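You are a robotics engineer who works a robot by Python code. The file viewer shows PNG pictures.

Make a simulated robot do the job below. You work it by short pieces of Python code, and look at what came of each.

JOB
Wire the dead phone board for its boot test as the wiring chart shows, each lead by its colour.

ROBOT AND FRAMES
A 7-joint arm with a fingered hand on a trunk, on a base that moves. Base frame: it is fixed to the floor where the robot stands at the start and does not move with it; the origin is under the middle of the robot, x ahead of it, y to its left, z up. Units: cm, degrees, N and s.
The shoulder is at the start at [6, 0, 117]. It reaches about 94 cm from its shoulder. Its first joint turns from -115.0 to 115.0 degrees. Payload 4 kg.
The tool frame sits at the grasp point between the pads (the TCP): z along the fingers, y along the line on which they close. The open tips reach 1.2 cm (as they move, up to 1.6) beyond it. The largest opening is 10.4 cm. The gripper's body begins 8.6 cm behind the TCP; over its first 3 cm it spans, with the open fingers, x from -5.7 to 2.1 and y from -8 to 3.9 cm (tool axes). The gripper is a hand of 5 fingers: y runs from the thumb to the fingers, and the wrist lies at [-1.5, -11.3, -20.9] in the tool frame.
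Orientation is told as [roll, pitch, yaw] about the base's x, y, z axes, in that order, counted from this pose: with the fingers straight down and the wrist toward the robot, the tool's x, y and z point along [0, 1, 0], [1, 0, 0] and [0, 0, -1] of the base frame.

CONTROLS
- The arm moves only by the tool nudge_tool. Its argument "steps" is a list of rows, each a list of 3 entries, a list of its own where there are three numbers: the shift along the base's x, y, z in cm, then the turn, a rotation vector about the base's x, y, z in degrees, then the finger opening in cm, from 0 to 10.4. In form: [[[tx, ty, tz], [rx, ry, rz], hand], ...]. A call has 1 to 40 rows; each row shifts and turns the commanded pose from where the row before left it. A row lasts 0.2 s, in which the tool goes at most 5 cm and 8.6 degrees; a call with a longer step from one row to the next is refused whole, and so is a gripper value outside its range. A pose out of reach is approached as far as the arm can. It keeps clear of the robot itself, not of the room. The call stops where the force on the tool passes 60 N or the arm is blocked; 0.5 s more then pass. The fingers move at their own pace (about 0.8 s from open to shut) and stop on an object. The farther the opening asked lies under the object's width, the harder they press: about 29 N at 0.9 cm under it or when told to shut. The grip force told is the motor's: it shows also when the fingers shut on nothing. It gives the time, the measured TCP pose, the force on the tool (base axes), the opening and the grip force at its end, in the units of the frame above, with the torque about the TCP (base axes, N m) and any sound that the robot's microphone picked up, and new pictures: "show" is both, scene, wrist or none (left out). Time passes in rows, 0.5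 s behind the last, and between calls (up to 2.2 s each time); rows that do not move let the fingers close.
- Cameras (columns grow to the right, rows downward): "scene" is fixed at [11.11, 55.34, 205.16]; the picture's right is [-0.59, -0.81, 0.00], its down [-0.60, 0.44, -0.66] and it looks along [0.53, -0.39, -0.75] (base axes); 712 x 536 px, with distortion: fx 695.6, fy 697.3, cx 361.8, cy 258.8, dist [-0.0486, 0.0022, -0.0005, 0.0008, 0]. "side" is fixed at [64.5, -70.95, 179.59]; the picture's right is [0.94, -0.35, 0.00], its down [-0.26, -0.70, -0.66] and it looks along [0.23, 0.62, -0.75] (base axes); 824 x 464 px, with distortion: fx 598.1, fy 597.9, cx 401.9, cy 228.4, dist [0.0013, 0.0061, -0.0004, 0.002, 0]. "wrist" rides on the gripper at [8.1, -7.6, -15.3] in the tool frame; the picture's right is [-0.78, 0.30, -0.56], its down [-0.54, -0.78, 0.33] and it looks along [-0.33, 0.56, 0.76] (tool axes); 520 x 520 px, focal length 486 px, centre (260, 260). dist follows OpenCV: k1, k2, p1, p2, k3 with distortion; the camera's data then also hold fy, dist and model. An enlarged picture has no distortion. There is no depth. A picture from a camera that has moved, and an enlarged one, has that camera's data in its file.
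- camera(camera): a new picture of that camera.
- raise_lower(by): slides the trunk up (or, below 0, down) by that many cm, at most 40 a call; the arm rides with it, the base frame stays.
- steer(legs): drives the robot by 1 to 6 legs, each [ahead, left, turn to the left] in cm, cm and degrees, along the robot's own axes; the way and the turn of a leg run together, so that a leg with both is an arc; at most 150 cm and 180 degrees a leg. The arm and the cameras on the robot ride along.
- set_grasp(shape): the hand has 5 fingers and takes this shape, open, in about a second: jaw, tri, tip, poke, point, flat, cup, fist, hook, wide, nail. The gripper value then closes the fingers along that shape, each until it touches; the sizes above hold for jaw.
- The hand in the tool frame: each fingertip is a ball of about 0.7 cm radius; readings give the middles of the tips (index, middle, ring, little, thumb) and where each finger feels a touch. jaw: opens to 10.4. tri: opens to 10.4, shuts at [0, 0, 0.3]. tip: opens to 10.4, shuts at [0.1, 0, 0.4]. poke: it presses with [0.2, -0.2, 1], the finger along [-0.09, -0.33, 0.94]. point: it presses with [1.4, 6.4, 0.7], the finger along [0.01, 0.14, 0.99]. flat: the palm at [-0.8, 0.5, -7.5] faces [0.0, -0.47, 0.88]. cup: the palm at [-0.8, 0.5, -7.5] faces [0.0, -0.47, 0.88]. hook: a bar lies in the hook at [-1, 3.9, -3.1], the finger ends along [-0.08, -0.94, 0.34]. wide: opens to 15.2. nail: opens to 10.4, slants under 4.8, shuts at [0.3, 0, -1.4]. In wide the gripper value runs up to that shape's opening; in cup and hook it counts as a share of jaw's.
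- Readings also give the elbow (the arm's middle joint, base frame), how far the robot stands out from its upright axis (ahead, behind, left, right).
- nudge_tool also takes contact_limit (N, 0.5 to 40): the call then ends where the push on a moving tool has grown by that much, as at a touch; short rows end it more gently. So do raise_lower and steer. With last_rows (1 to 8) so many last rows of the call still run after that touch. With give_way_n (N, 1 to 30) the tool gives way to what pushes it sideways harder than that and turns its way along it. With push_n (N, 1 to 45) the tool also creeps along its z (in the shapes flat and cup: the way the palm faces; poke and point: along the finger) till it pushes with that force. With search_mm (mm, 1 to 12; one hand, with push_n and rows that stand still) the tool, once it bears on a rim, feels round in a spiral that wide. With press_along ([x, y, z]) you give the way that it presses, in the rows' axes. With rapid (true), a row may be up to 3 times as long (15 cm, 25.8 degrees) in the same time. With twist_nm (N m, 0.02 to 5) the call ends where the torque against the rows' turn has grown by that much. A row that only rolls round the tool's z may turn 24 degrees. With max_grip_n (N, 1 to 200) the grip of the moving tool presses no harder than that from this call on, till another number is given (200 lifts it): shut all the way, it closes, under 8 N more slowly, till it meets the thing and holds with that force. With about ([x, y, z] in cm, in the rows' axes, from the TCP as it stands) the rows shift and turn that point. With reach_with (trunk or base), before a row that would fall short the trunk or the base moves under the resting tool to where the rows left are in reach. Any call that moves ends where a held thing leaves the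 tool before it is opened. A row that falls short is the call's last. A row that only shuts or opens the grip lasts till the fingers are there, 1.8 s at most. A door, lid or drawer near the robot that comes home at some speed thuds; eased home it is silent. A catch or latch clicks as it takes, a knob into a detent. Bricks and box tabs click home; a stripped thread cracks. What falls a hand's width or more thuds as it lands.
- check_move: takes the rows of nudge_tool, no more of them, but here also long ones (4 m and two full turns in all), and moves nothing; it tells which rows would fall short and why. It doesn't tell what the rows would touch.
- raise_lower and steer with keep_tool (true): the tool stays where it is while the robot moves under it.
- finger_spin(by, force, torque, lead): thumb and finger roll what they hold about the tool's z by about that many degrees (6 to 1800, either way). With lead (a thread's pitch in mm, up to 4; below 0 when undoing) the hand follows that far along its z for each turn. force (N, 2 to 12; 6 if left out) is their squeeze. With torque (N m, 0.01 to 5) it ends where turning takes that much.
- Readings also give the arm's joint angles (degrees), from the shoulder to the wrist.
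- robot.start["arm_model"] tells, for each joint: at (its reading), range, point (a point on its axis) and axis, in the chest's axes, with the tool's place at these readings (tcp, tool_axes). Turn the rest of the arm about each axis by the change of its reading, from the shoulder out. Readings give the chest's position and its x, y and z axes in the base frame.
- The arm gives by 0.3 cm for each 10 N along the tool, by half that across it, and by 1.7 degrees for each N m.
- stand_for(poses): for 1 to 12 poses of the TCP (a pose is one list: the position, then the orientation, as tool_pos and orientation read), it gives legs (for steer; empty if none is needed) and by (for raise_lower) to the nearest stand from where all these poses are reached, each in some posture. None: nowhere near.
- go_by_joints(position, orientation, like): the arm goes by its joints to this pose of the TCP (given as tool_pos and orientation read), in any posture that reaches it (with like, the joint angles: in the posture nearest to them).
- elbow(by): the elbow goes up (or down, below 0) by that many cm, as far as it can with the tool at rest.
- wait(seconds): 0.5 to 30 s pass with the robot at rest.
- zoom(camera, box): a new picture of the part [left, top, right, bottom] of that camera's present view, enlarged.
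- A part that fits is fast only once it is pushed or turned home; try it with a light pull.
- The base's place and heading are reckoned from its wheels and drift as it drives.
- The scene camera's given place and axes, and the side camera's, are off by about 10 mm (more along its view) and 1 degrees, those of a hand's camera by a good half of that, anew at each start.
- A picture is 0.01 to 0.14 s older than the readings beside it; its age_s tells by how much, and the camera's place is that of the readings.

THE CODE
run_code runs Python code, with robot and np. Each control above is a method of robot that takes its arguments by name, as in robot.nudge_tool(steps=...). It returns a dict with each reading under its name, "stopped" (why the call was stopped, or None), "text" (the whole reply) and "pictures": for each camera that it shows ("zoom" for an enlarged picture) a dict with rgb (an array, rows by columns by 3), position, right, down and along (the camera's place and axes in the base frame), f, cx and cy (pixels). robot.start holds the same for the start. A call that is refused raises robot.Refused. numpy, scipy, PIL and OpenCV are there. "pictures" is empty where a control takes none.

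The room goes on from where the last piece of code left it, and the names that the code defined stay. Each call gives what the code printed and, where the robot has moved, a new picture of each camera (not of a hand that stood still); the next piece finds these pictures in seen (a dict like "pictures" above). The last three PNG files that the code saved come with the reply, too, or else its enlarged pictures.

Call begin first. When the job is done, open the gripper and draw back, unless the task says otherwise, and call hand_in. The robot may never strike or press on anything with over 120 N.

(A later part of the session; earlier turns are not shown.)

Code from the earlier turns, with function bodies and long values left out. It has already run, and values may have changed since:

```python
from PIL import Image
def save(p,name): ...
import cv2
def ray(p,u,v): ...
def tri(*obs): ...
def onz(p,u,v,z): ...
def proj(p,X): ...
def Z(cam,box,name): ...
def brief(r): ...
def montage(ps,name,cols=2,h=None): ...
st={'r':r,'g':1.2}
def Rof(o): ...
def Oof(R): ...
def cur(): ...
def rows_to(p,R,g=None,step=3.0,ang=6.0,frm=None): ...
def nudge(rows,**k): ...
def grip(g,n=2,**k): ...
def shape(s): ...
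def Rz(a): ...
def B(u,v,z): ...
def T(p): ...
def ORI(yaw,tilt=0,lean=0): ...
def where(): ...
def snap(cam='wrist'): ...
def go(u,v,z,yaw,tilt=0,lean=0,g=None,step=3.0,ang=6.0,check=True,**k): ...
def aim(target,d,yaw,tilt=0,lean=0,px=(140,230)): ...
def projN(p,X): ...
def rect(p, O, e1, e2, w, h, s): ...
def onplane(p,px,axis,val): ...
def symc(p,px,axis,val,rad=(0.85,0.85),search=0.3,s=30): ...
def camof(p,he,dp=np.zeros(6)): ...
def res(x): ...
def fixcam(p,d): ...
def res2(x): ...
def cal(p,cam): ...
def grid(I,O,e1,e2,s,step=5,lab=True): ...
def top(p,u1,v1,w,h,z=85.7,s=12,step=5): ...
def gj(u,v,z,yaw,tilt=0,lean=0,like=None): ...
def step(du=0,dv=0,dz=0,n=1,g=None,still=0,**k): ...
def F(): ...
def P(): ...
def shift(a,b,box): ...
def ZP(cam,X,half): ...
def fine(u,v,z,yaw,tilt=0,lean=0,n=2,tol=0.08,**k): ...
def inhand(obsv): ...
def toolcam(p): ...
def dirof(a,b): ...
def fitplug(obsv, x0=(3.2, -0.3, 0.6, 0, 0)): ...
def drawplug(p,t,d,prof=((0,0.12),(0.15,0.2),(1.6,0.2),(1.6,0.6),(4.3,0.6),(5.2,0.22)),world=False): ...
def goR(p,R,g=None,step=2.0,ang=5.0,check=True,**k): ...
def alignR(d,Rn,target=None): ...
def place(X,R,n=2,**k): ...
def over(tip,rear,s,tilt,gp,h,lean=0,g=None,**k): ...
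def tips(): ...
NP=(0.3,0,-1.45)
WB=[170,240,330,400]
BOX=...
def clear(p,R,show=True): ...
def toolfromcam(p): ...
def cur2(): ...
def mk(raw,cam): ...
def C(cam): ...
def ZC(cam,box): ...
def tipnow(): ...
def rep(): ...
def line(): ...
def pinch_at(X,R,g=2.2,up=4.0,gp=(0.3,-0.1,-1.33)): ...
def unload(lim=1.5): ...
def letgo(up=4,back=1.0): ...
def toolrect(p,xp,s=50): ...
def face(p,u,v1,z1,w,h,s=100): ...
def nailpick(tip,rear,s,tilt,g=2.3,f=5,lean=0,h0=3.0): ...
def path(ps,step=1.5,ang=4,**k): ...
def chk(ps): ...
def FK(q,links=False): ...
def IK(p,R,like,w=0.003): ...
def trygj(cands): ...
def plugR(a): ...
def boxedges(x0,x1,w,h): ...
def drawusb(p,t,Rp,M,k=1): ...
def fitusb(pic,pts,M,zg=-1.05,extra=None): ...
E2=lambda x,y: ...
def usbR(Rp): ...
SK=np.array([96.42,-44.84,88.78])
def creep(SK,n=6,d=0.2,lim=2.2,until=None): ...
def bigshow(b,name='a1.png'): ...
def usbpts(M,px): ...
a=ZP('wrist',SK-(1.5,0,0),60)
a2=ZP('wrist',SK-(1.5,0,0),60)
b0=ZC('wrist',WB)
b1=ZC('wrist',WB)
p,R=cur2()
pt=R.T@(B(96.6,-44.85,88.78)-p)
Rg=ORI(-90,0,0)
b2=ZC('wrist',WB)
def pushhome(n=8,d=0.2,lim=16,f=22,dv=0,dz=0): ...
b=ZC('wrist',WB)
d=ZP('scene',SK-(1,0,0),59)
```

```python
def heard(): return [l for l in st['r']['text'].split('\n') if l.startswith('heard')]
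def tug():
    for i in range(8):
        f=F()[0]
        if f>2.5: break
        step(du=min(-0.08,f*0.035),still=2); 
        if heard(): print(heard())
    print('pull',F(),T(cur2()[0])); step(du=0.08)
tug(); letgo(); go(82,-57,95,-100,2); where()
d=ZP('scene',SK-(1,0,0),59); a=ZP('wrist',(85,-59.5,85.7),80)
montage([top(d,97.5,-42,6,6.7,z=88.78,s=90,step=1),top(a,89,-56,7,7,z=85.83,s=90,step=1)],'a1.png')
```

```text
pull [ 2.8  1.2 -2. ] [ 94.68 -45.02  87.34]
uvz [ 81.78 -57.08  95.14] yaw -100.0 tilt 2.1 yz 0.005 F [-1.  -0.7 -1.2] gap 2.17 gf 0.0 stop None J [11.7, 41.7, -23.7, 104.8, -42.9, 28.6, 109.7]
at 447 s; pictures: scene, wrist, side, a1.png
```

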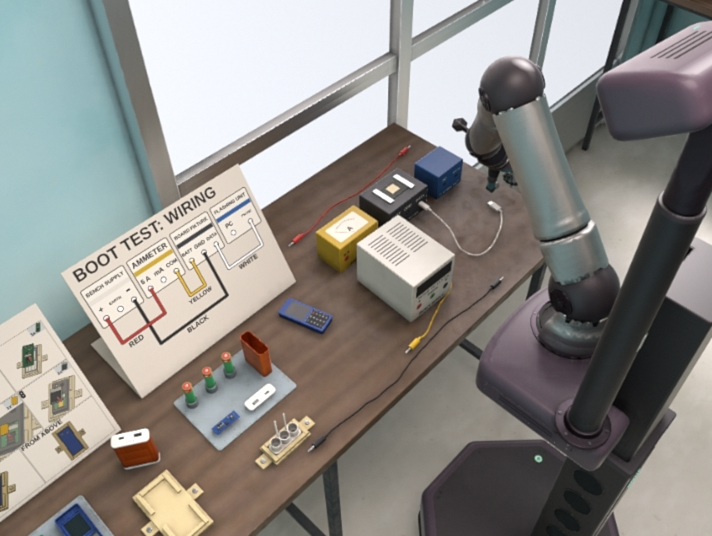

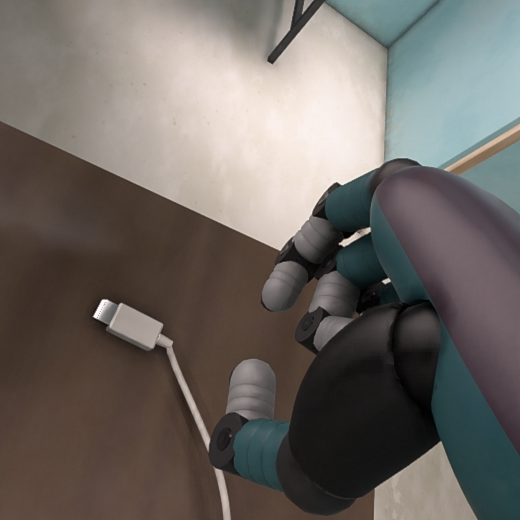

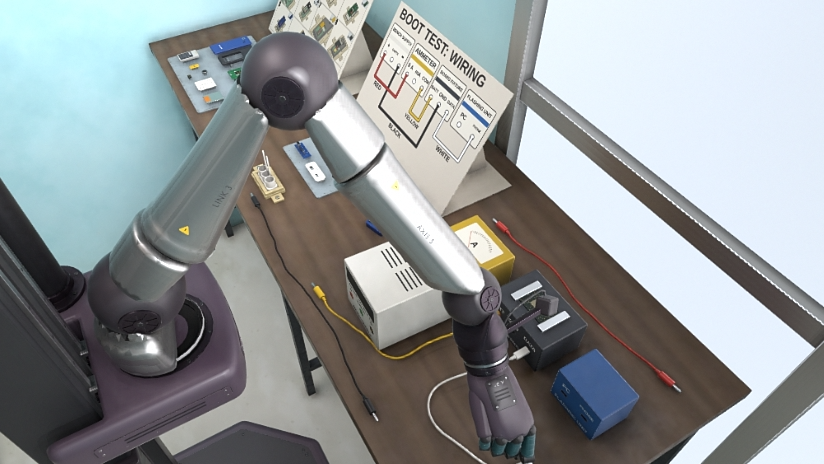

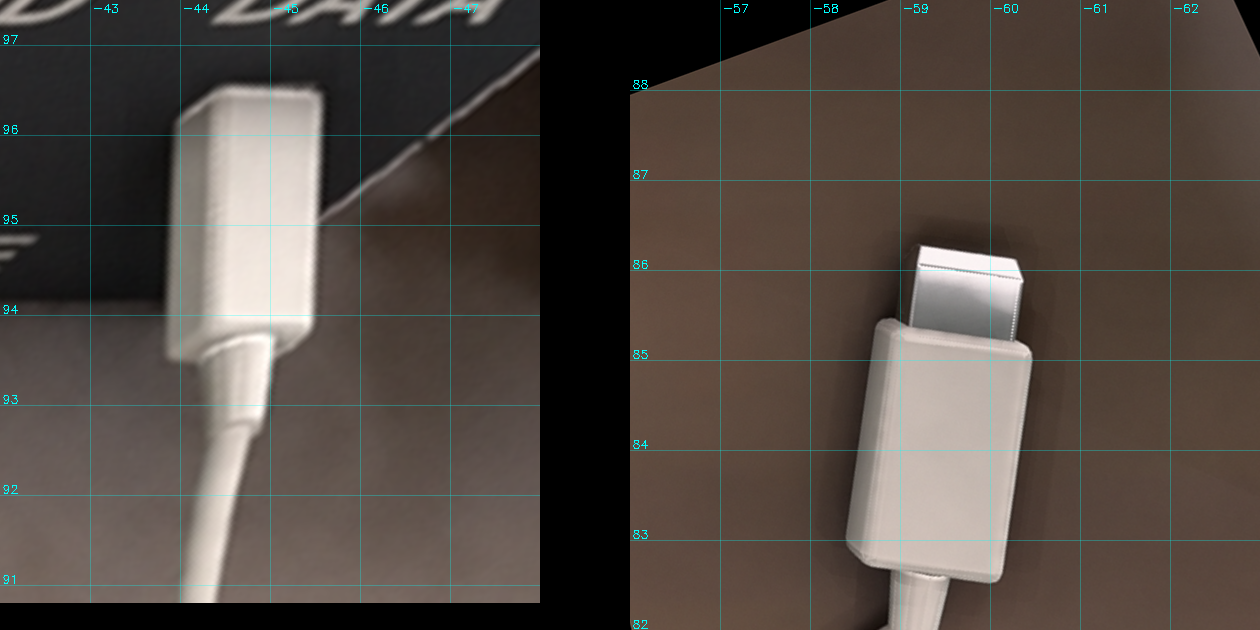

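```python
o=nailpick((86.1,-59.76),(83.95,-59.5),2.6,1,g=2.6)
if o:
    ok=path([(86,-59.5,87.7,-95,1),(90.8,-59.1,87.7,-90,1)],step=2,ang=6)
    b=ZC('wrist',WB); d=ZP('scene',P()+(1.5,0,1.1),59)
    bigshow(b); Image.fromarray(cv2.resize(np.asarray(d['rgb']).astype(np.uint8),None,fx=3,fy=3,interpolation=cv2.INTER_CUBIC)[500:1180,700:1580]).save('a2.png')
```

```text
uvz [ 83.13 -59.47  84.3 ] yaw -96.5 tilt 1.1 yz -0.002 F [-0.  -0.6  2.1] gap 2.68 gf 0.0 stop None J [13.3, 59.8, -25.0, 97.0, -46.7, 18.2, 116.8]
  gap 2.68 gf 0.0 tips [0.19, 2.01, -1.42] [-0.8, -0.37, -4.72] [0.17, -1.93, -1.52] touch [[0.6, 1.56, -0.7], None, None, None, None]
  gap 1.22 gf 5.2 tips [0.35, 1.26, -1.36] [-0.79, -0.25, -5.59] [0.33, -1.46, -1.47] touch [[0.4, 1.02, -1.04], None, None, None, [0.35, -0.89, -1.43]]
  gap 1.12 gf 5.2 tips [0.42, 1.29, -1.29] [-0.78, -0.3, -5.68] [0.33, -1.46, -1.47] touch [[0.26, 0.73, -1.33], None, None, None, [0.27, -0.85, -1.39]]
uvz [ 90.92 -59.12  87.38] yaw -90.0 tilt 0.8 yz -0.005 F [-0.1  0.1  0.1] gap 1.12 gf 4.7 stop None J [16.6, 58.0, -17.2, 86.0, -43.4, 27.3, 104.0]
  gap 1.12 gf 4.7 tips [0.42, 1.29, -1.29] [-0.78, -0.3, -5.68] [0.33, -1.46, -1.47] touch [[0.35, 0.69, -1.32], None, None, None, [0.37, -0.93, -1.37]]
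at 459 s; pictures: scene, wrist, side, a1.png, a2.png
```

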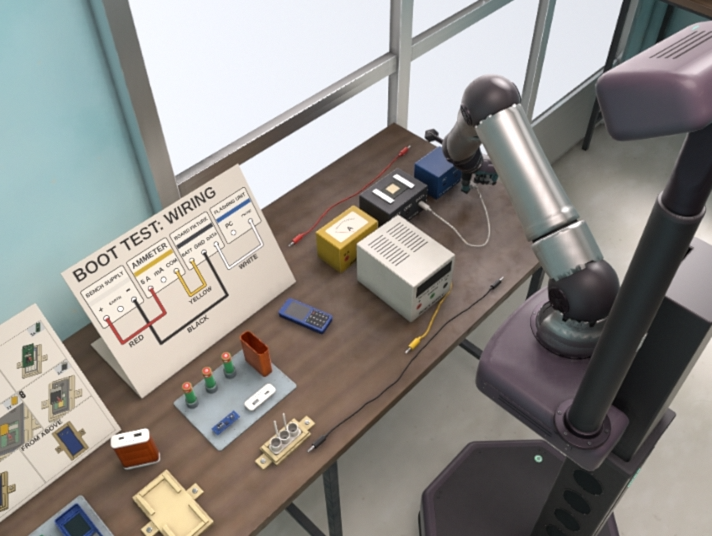

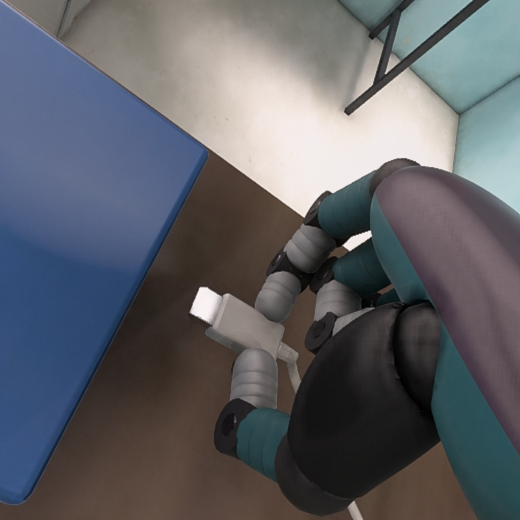

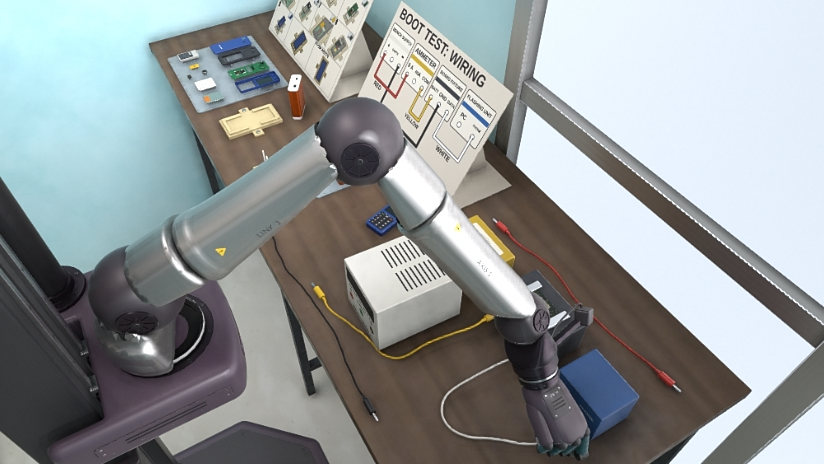

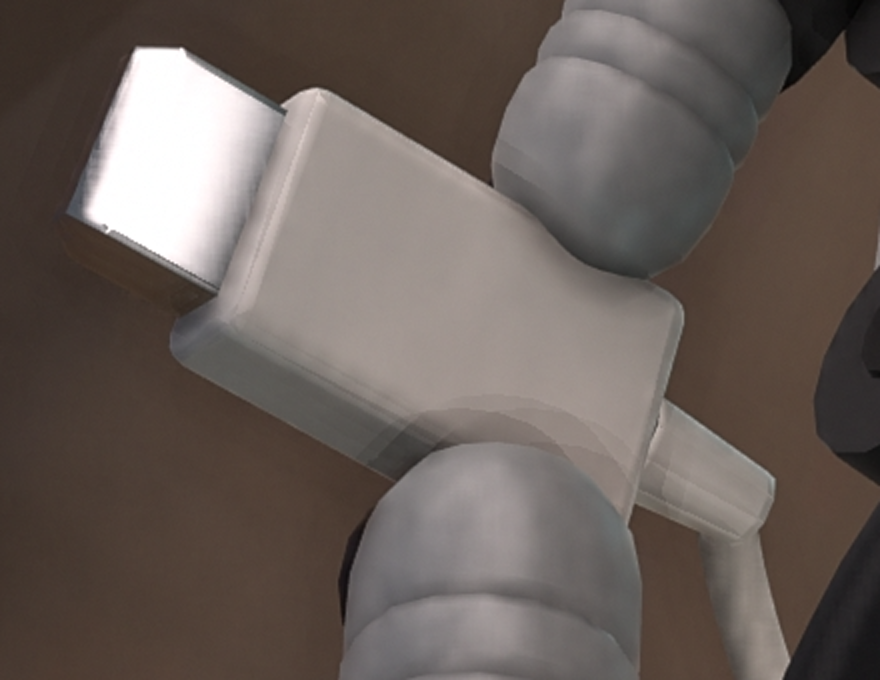

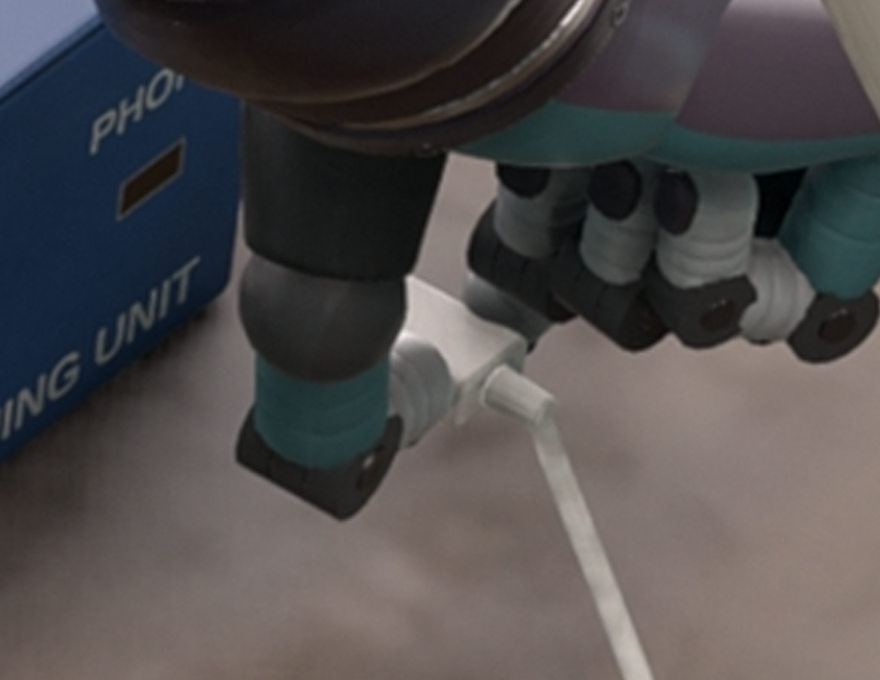

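```python
UA=dict(tl=0.9,tw=1.2,th=0.45,L=2.6,W=1.6,H=0.8,rl=0.9)
pts=usbpts(UA,[(136,47),(68,212),(287,112),(218,292),(324,92),(232,320),(682,305),(173,352),(758,507)])
t1,R1=fitusb(b,pts,UA,zg=-1.12,extra=(d,[((-4.4,0,0),((700+545)/3,(500+410)/3))]))
montage([drawusb(b,t1,R1,UA,2)[260:940,60:940],drawusb(o[0],t1,R1,UA,2)[260:940,60:940],drawusb(d,t1,R1,UA,3)[500:1180,700:1580]],'a1.png',cols=2)
```

```text
t [ 3.06 -0.08 -0.84] yaw,pitch,roll [ 1.  -5.3  3.4] res 1.5 sd [0.03 0.05 0.09 0.54 0.93 1.43]
at 459 s; pictures: a1.png
```

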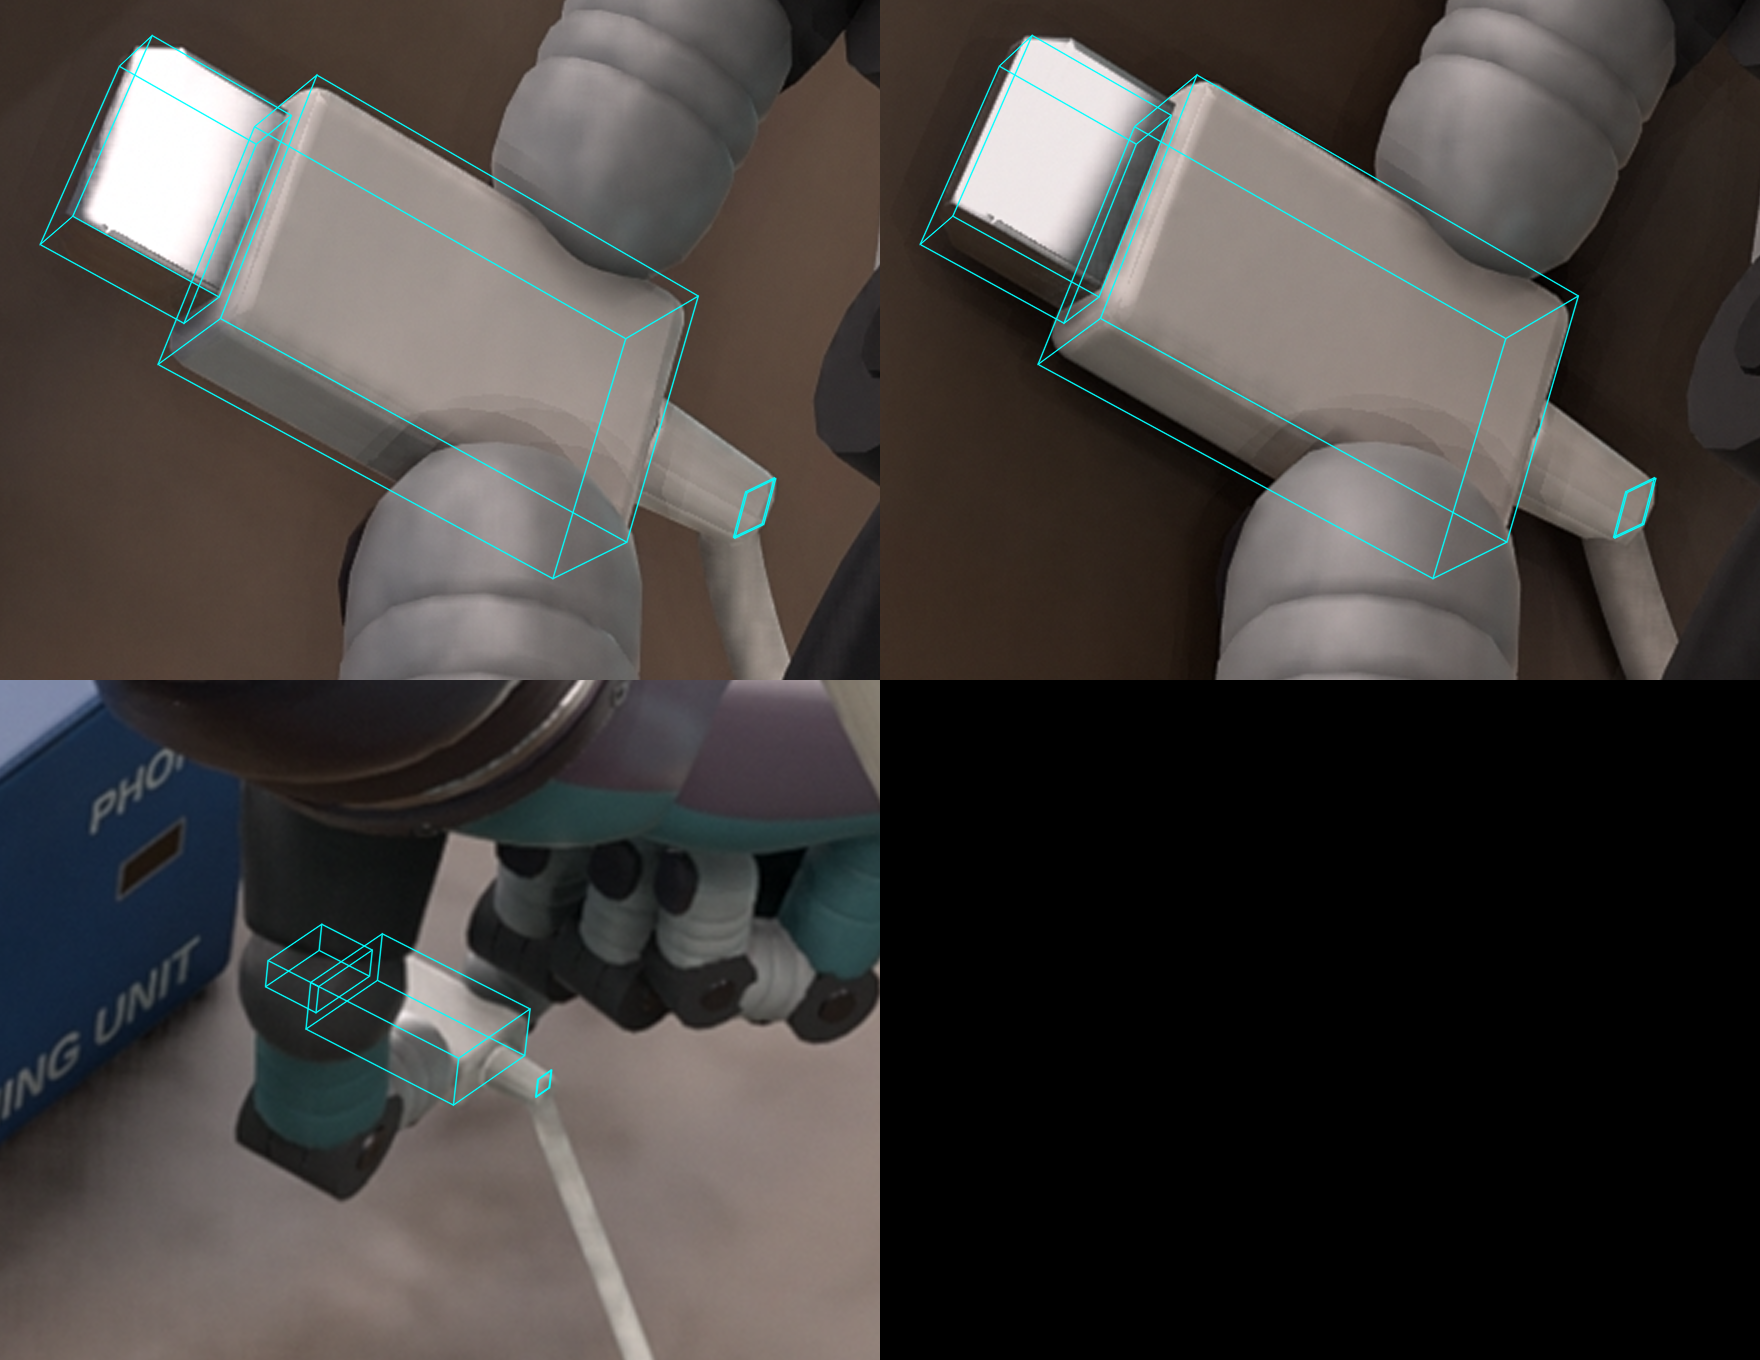

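```python
pt=np.array([3.11,-0.16,-1.0]); Rp=plugR([0.3,-2.3,1]); pd=Rp[:,0]; Rg=usbR(Rp)
SK=np.array([96.41,-59.0,88.77])
place(SK+(-0.5,0,0),Rg,contact_limit=3)
creep(SK,7,0.18,lim=2.5)
tips(); line()
b=ZC('wrist',WB); d=ZP('scene',SK-(1,0,0),59)
montage([drawusb(b,pt,Rp,UA),top(b,96,-56.2,5.7,5.7,z=88.78,s=90,step=1),drawusb(d,pt,Rp,UA,3)[500:1020,800:1320]],'a1.png',cols=3)
```

```text
tip [ 95.89 -59.05  88.83] [ 1.    -0.005 -0.002] F [-0.2 -0.9 -0.4] gf 4.9
tip [ 96.08 -58.92  88.79] F [-0.2  0.3 -0.4] gf 5.2 gap 1.13 []
tip [ 96.16 -59.06  88.83] F [-0.5  0.3 -0.5] gf 5.3 gap 1.13 []
tip [ 96.3  -58.99  88.7 ] F [-0.2 -0.3 -0.2] gf 5.0 gap 1.13 []
tip [ 96.55 -58.93  88.66] F [-0.2 -0.3  0.2] gf 5.0 gap 1.13 []
tip [ 96.67 -58.9   88.75] F [-2.3 -0.  -0.3] gf 5.0 gap 1.13 []
tip [ 96.84 -59.    88.82] F [-3.7 -1.1  0.2] gf 4.0 gap 1.18 []
  gap 1.18 gf 4.0 tips [0.32, 1.2, -1.4] [-0.78, -0.3, -5.68] [0.22, -1.56, -1.53] touch [[0.21, 0.68, -1.23], None, None, None, [0.15, -0.84, -1.48]]
F tool [-3.7  1.1 -0.3] line through (tool) [ 0.   0.  -0.3]
at 464 s; pictures: scene, wrist, side, a1.png
```

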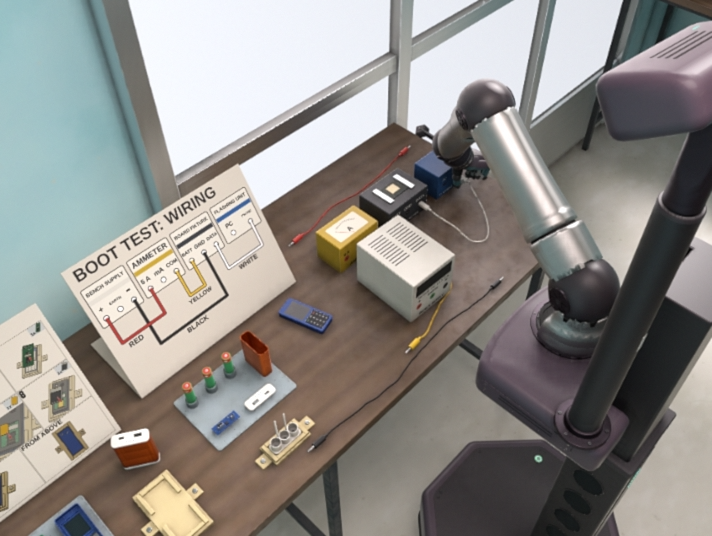

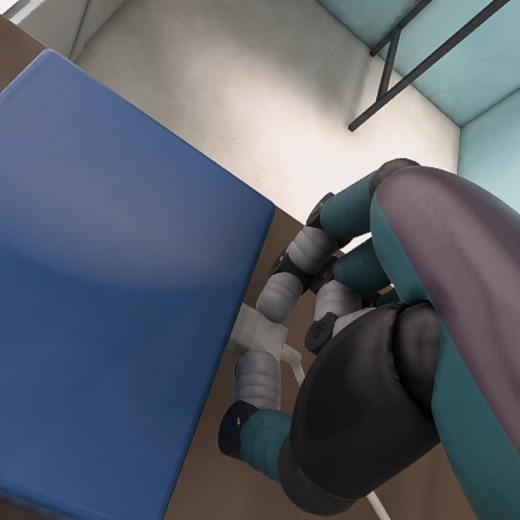

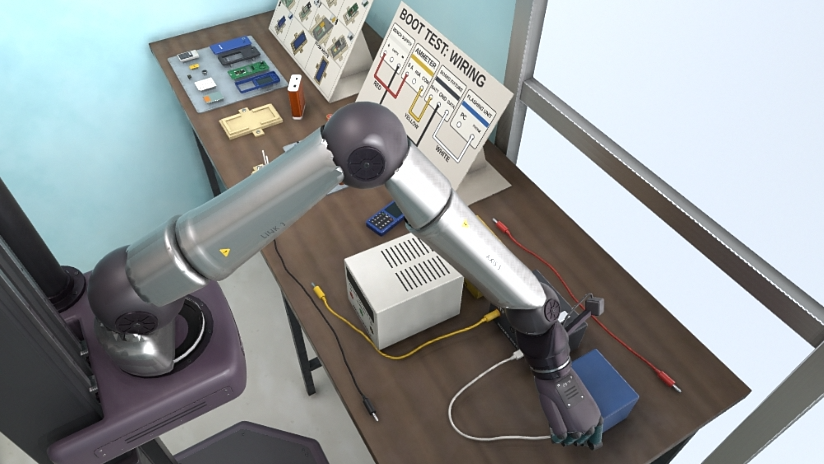

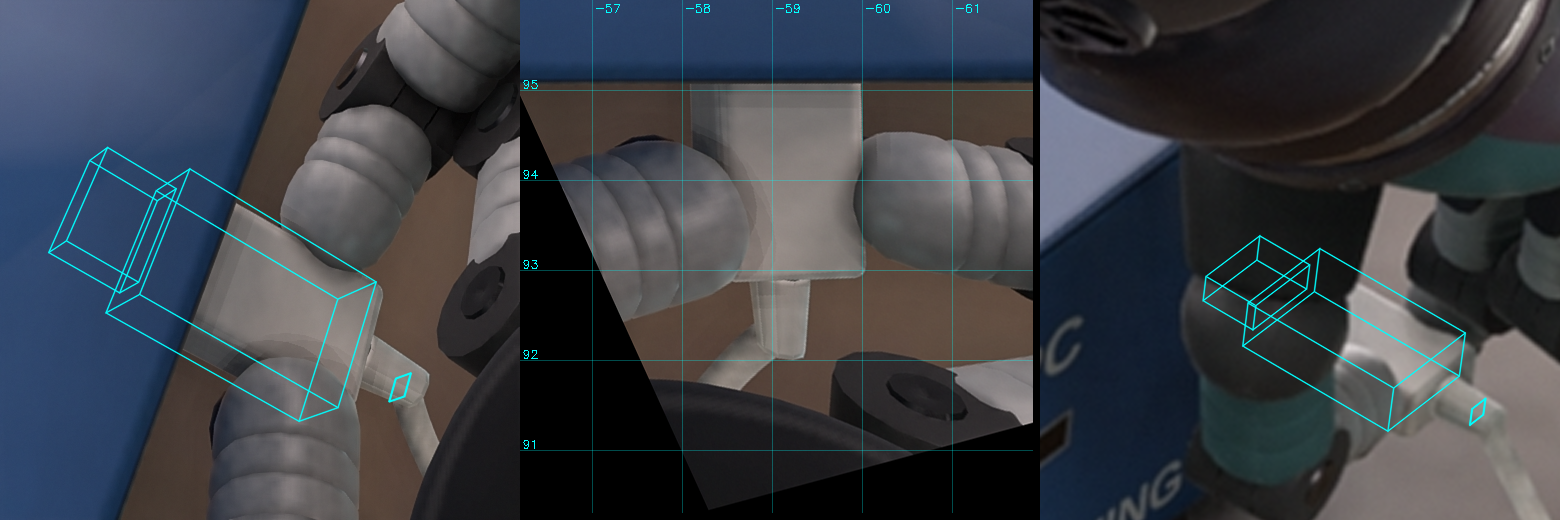

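```python
def pushhome(n=8,d=0.22,lim=16,f=22,dv=0,dz=0):
    step(dv=dv,dz=dz,du=0.1,max_grip_n=f); sn=bool(heard())
    for i in range(n):
        if sn: break
        r=step(du=d,still=1); rep(); sn=bool(heard())
        if r['stopped'] or F()[0]<-lim: break
    tips(); line(); return sn
sn=pushhome(n=7,dv=0.05); print(sn)
b=ZC('wrist',WB); d=ZP('scene',SK-(1,0,0),59)
montage([top(b,96,-56.2,5.7,5.7,z=88.78,s=90,step=1),top(d,98.5,-52.5,9,7.7,z=88.78,s=70,step=1)],'a1.png')
```

```text
tip [ 96.95 -59.01  88.7 ] F [-7.5 -0.5  0. ] gf 22.1 gap 1.01 []
tip [ 96.98 -58.97  88.62] F [-11.6  -0.2   2. ] gf 22.0 gap 1.0 []
tip [ 97.01 -59.02  88.6 ] F [-14.5  -0.1   1.7] gf 22.2 gap 1.0 []
tip [ 97.21 -58.98  88.75] F [-15.4   1.5   1.6] gf 21.6 gap 1.0 []
tip [ 97.36 -58.97  88.7 ] F [-15.3  -0.8   1.3] gf 22.4 gap 1.0 []
tip [ 97.73 -58.92  88.73] F [-12.   -0.1   1.3] gf 21.9 gap 1.0 ['heard: snap']
  gap 1.0 gf 21.9 tips [0.22, 1.1, -1.43] [-0.84, -0.19, -5.81] [0.08, -1.31, -1.66] touch [[0.28, 0.66, -1.23], None, None, None, [0.14, -0.94, -1.48]]
F tool [-11.9   0.2  -1.7] line through (tool) [ 0.2 -0.  -1.6]
True
at 469 s; pictures: scene, wrist, side, a1.png
```

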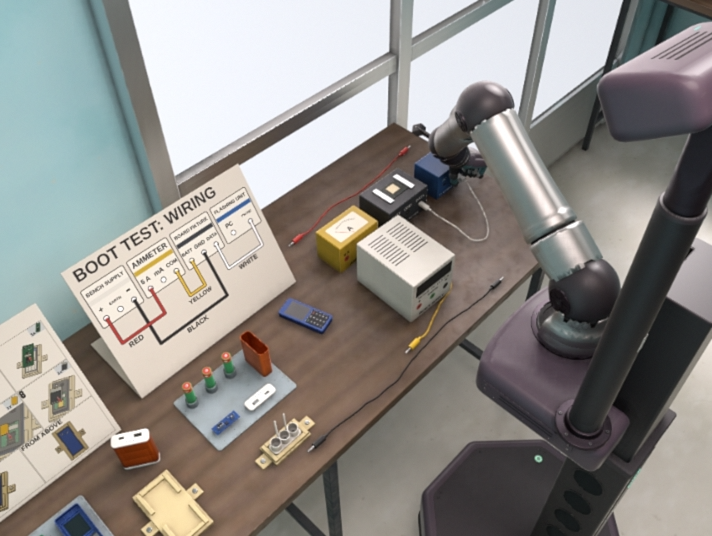

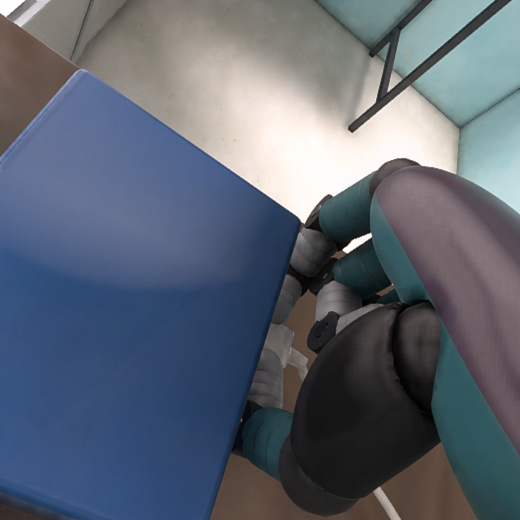

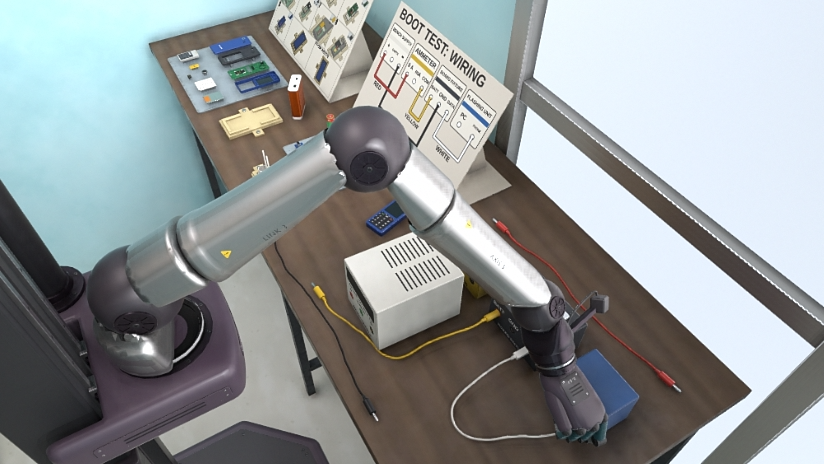

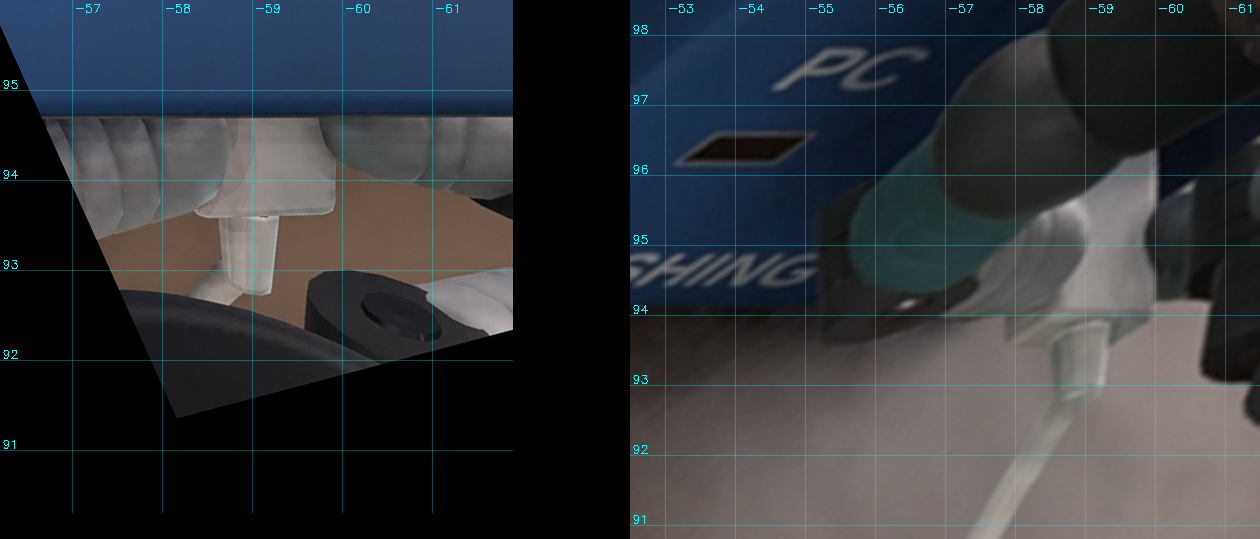

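```python
tug(); grip(2.6); p,R=cur(); goR(p-R[:,2]*5+B(-1,0,0),R); go(88,-55,108,-70,5); go(92,-45,112,-30,5); where()
d=ZP('scene',(78,-25,86),170); d2=ZP('scene',(95,-50,88),70)
Image.fromarray(top(d,100,22,90,38,z=85.5,s=16)).save('a1.png'); save(d2,'a2.png')
```

```text
pull [ 3.7 -1.1 -0.7] [ 94.3  -59.1   87.58]
uvz [ 91.9  -45.13 112.12] yaw -29.9 tilt 5.0 yz -0.000 F [-0.1  0.5  0. ] gap 2.71 gf 0.0 stop None J [51.1, 18.6, 28.6, 103.6, -17.2, 23.3, 18.6]
at 482 s; pictures: scene, wrist, side, a1.png, a2.png
```

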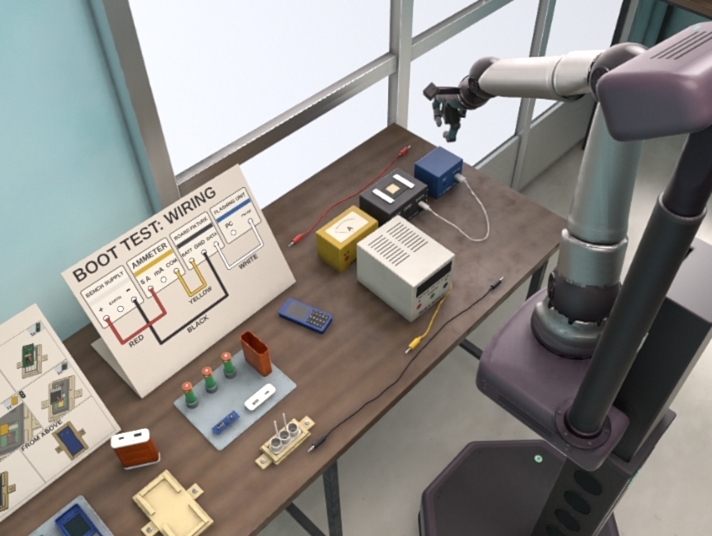

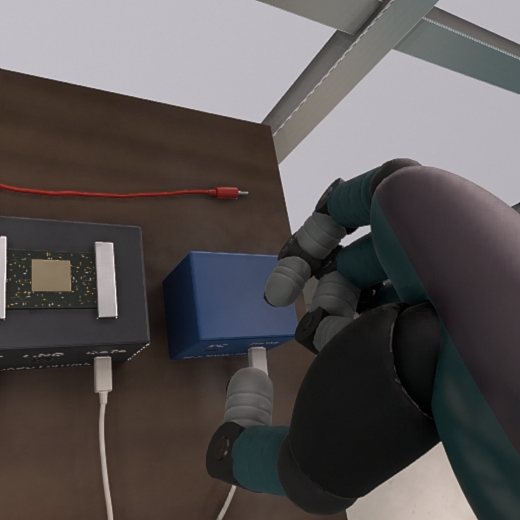

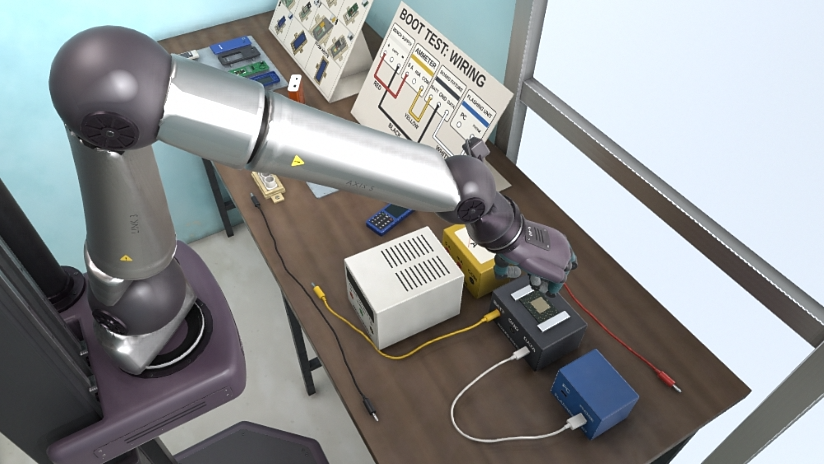

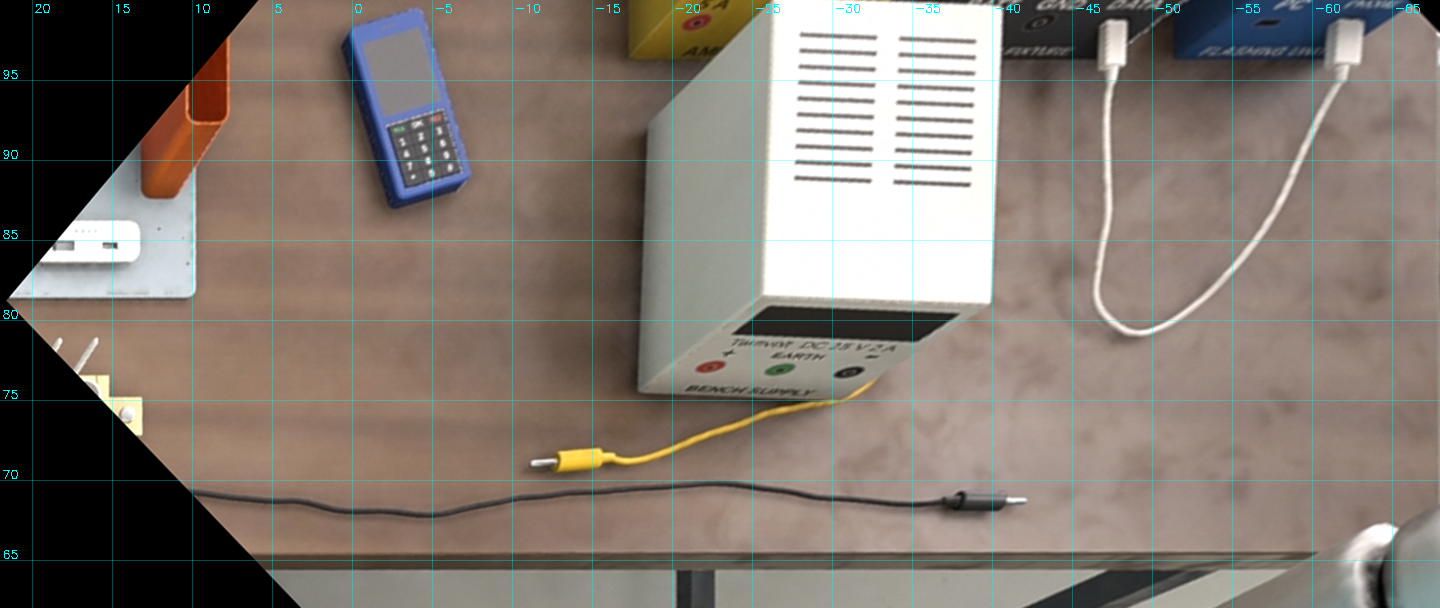

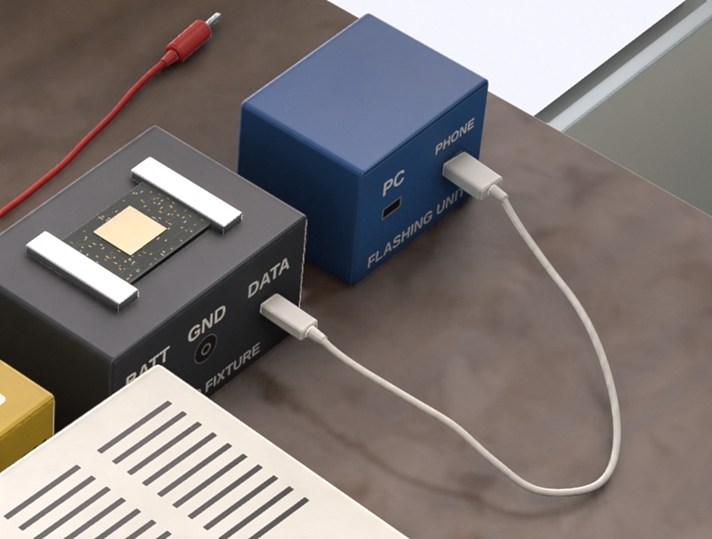

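```python
BOX['sup']=[(75.2,92.2),(-31.2,-17.8),(85,97.4)]
for yaw,tilt in((0,0),(-8,0),(184,4),(184,8),(184,12)):
    R=ORI(yaw,tilt); print(yaw,tilt,end=' '); clear(B(71.3,-14.2,85.8)-R@np.array(NP),R)
path([(86,-30,110,-100,6),(76,-14,104,-176,8),(70,-13,93,-176,8)],step=3,ang=7); clear(*cur())
a=ZP('wrist',(71.2,-14,85.6),90)
Image.fromarray(top(a,75,-9,9,8,z=85.63,s=80,step=1)).save('a1.png')
```

```text
0 0 clear {'sup': (0.1, 18), 'table': (-0.1, 9)}
-8 0 clear {'sup': (0.4, 18), 'table': (-0.1, 9)}
184 4 clear {'sup': (1.0, 23), 'table': (-0.0, 9)}
184 8 clear {'sup': (1.4, 23), 'table': (-0.0, 9)}
184 12 clear {'sup': (1.8, 23), 'table': (-0.0, 9)}
uvz [ 70.16 -13.08  92.82] yaw -176.2 tilt 7.9 yz -0.002 F [ 0.   0.6 -0.2] gap 2.71 gf 0.0 stop None J [-66.2, 57.9, -55.9, 110.3, 42.0, 82.5, 163.6]
  gap 2.71 gf 0.0 tips [0.16, 2.16, -1.45] [-0.81, -0.44, -4.7] [0.25, -2.19, -1.52] touch None
clear {}
at 490 s; pictures: scene, wrist, side, a1.png
```

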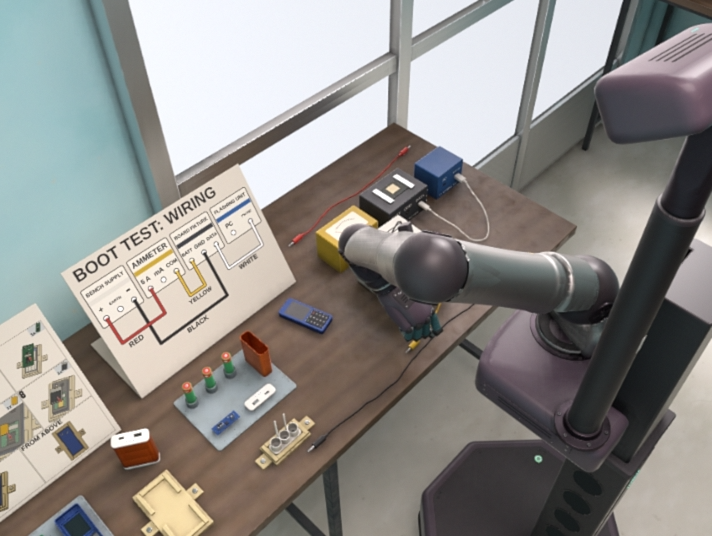

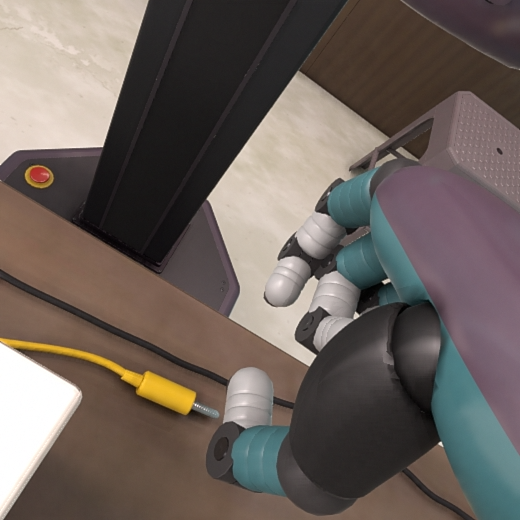

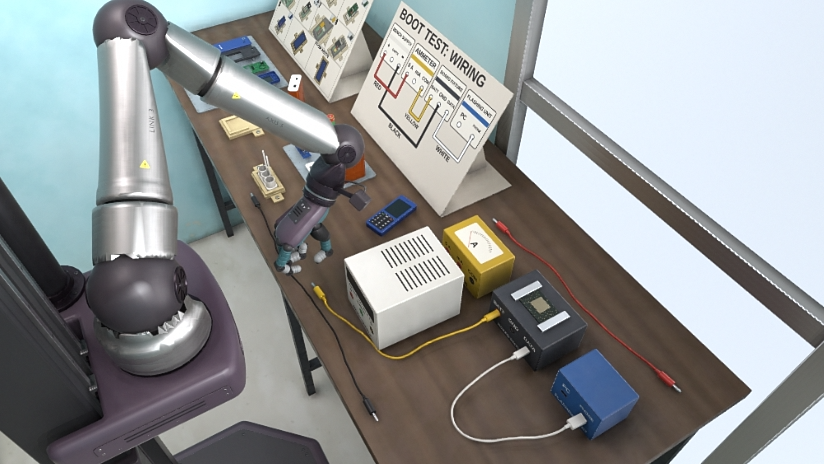

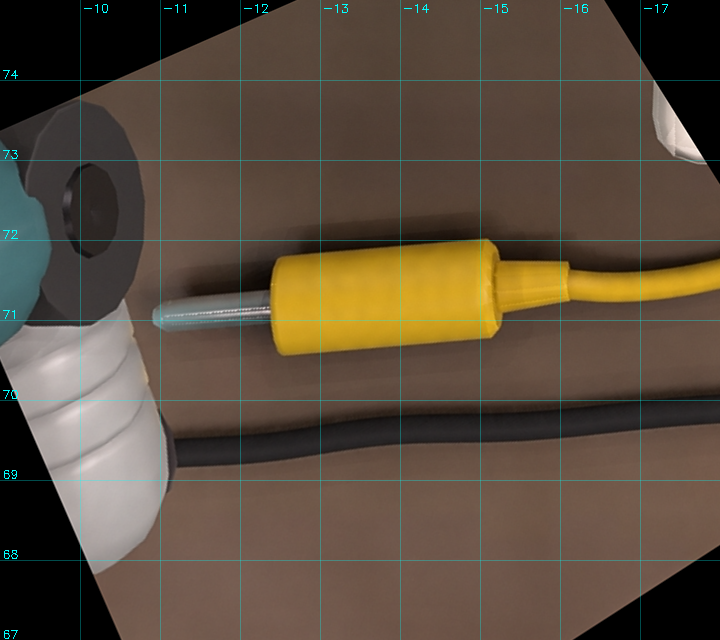

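```python
o=nailpick((71.58,-16.1),(71.14,-10.9),2.4,7,g=1.8)
if o:
    step(dz=2.5,n=3); tips()
    montage(list(o)+[C('wrist')],'a1.png',cols=3)
```

```text
uvz [ 71.29 -13.59  84.46] yaw -175.1 tilt 7.0 yz 0.002 F [0.3 0.8 2.9] gap 1.89 gf 0.0 stop None J [-59.3, 68.5, -47.3, 105.3, 48.3, 75.5, 160.1]
  gap 1.89 gf 0.0 tips [0.35, 1.6, -1.45] [-0.87, -0.36, -4.7] [0.35, -1.72, -1.48] touch None
  gap 0.94 gf 4.8 tips [0.22, 1.1, -1.44] [-0.81, -0.29, -5.68] [0.31, -1.15, -1.63] touch [[0.21, 0.56, -1.09], None, None, None, [0.17, -0.41, -1.27]]
  gap 0.87 gf 5.3 tips [0.22, 1.1, -1.44] [-0.79, -0.21, -5.67] [0.31, -1.15, -1.63] touch [[0.22, 0.6, -1.07], None, None, None, [0.21, -0.54, -1.11]]
  gap 0.87 gf 4.8 tips [0.22, 1.1, -1.44] [-0.79, -0.21, -5.67] [0.31, -1.15, -1.63] touch [[0.12, 0.62, -1.15], None, None, None, [0.12, -0.52, -1.17]]
at 500 s; pictures: scene, wrist, side, a1.png
```

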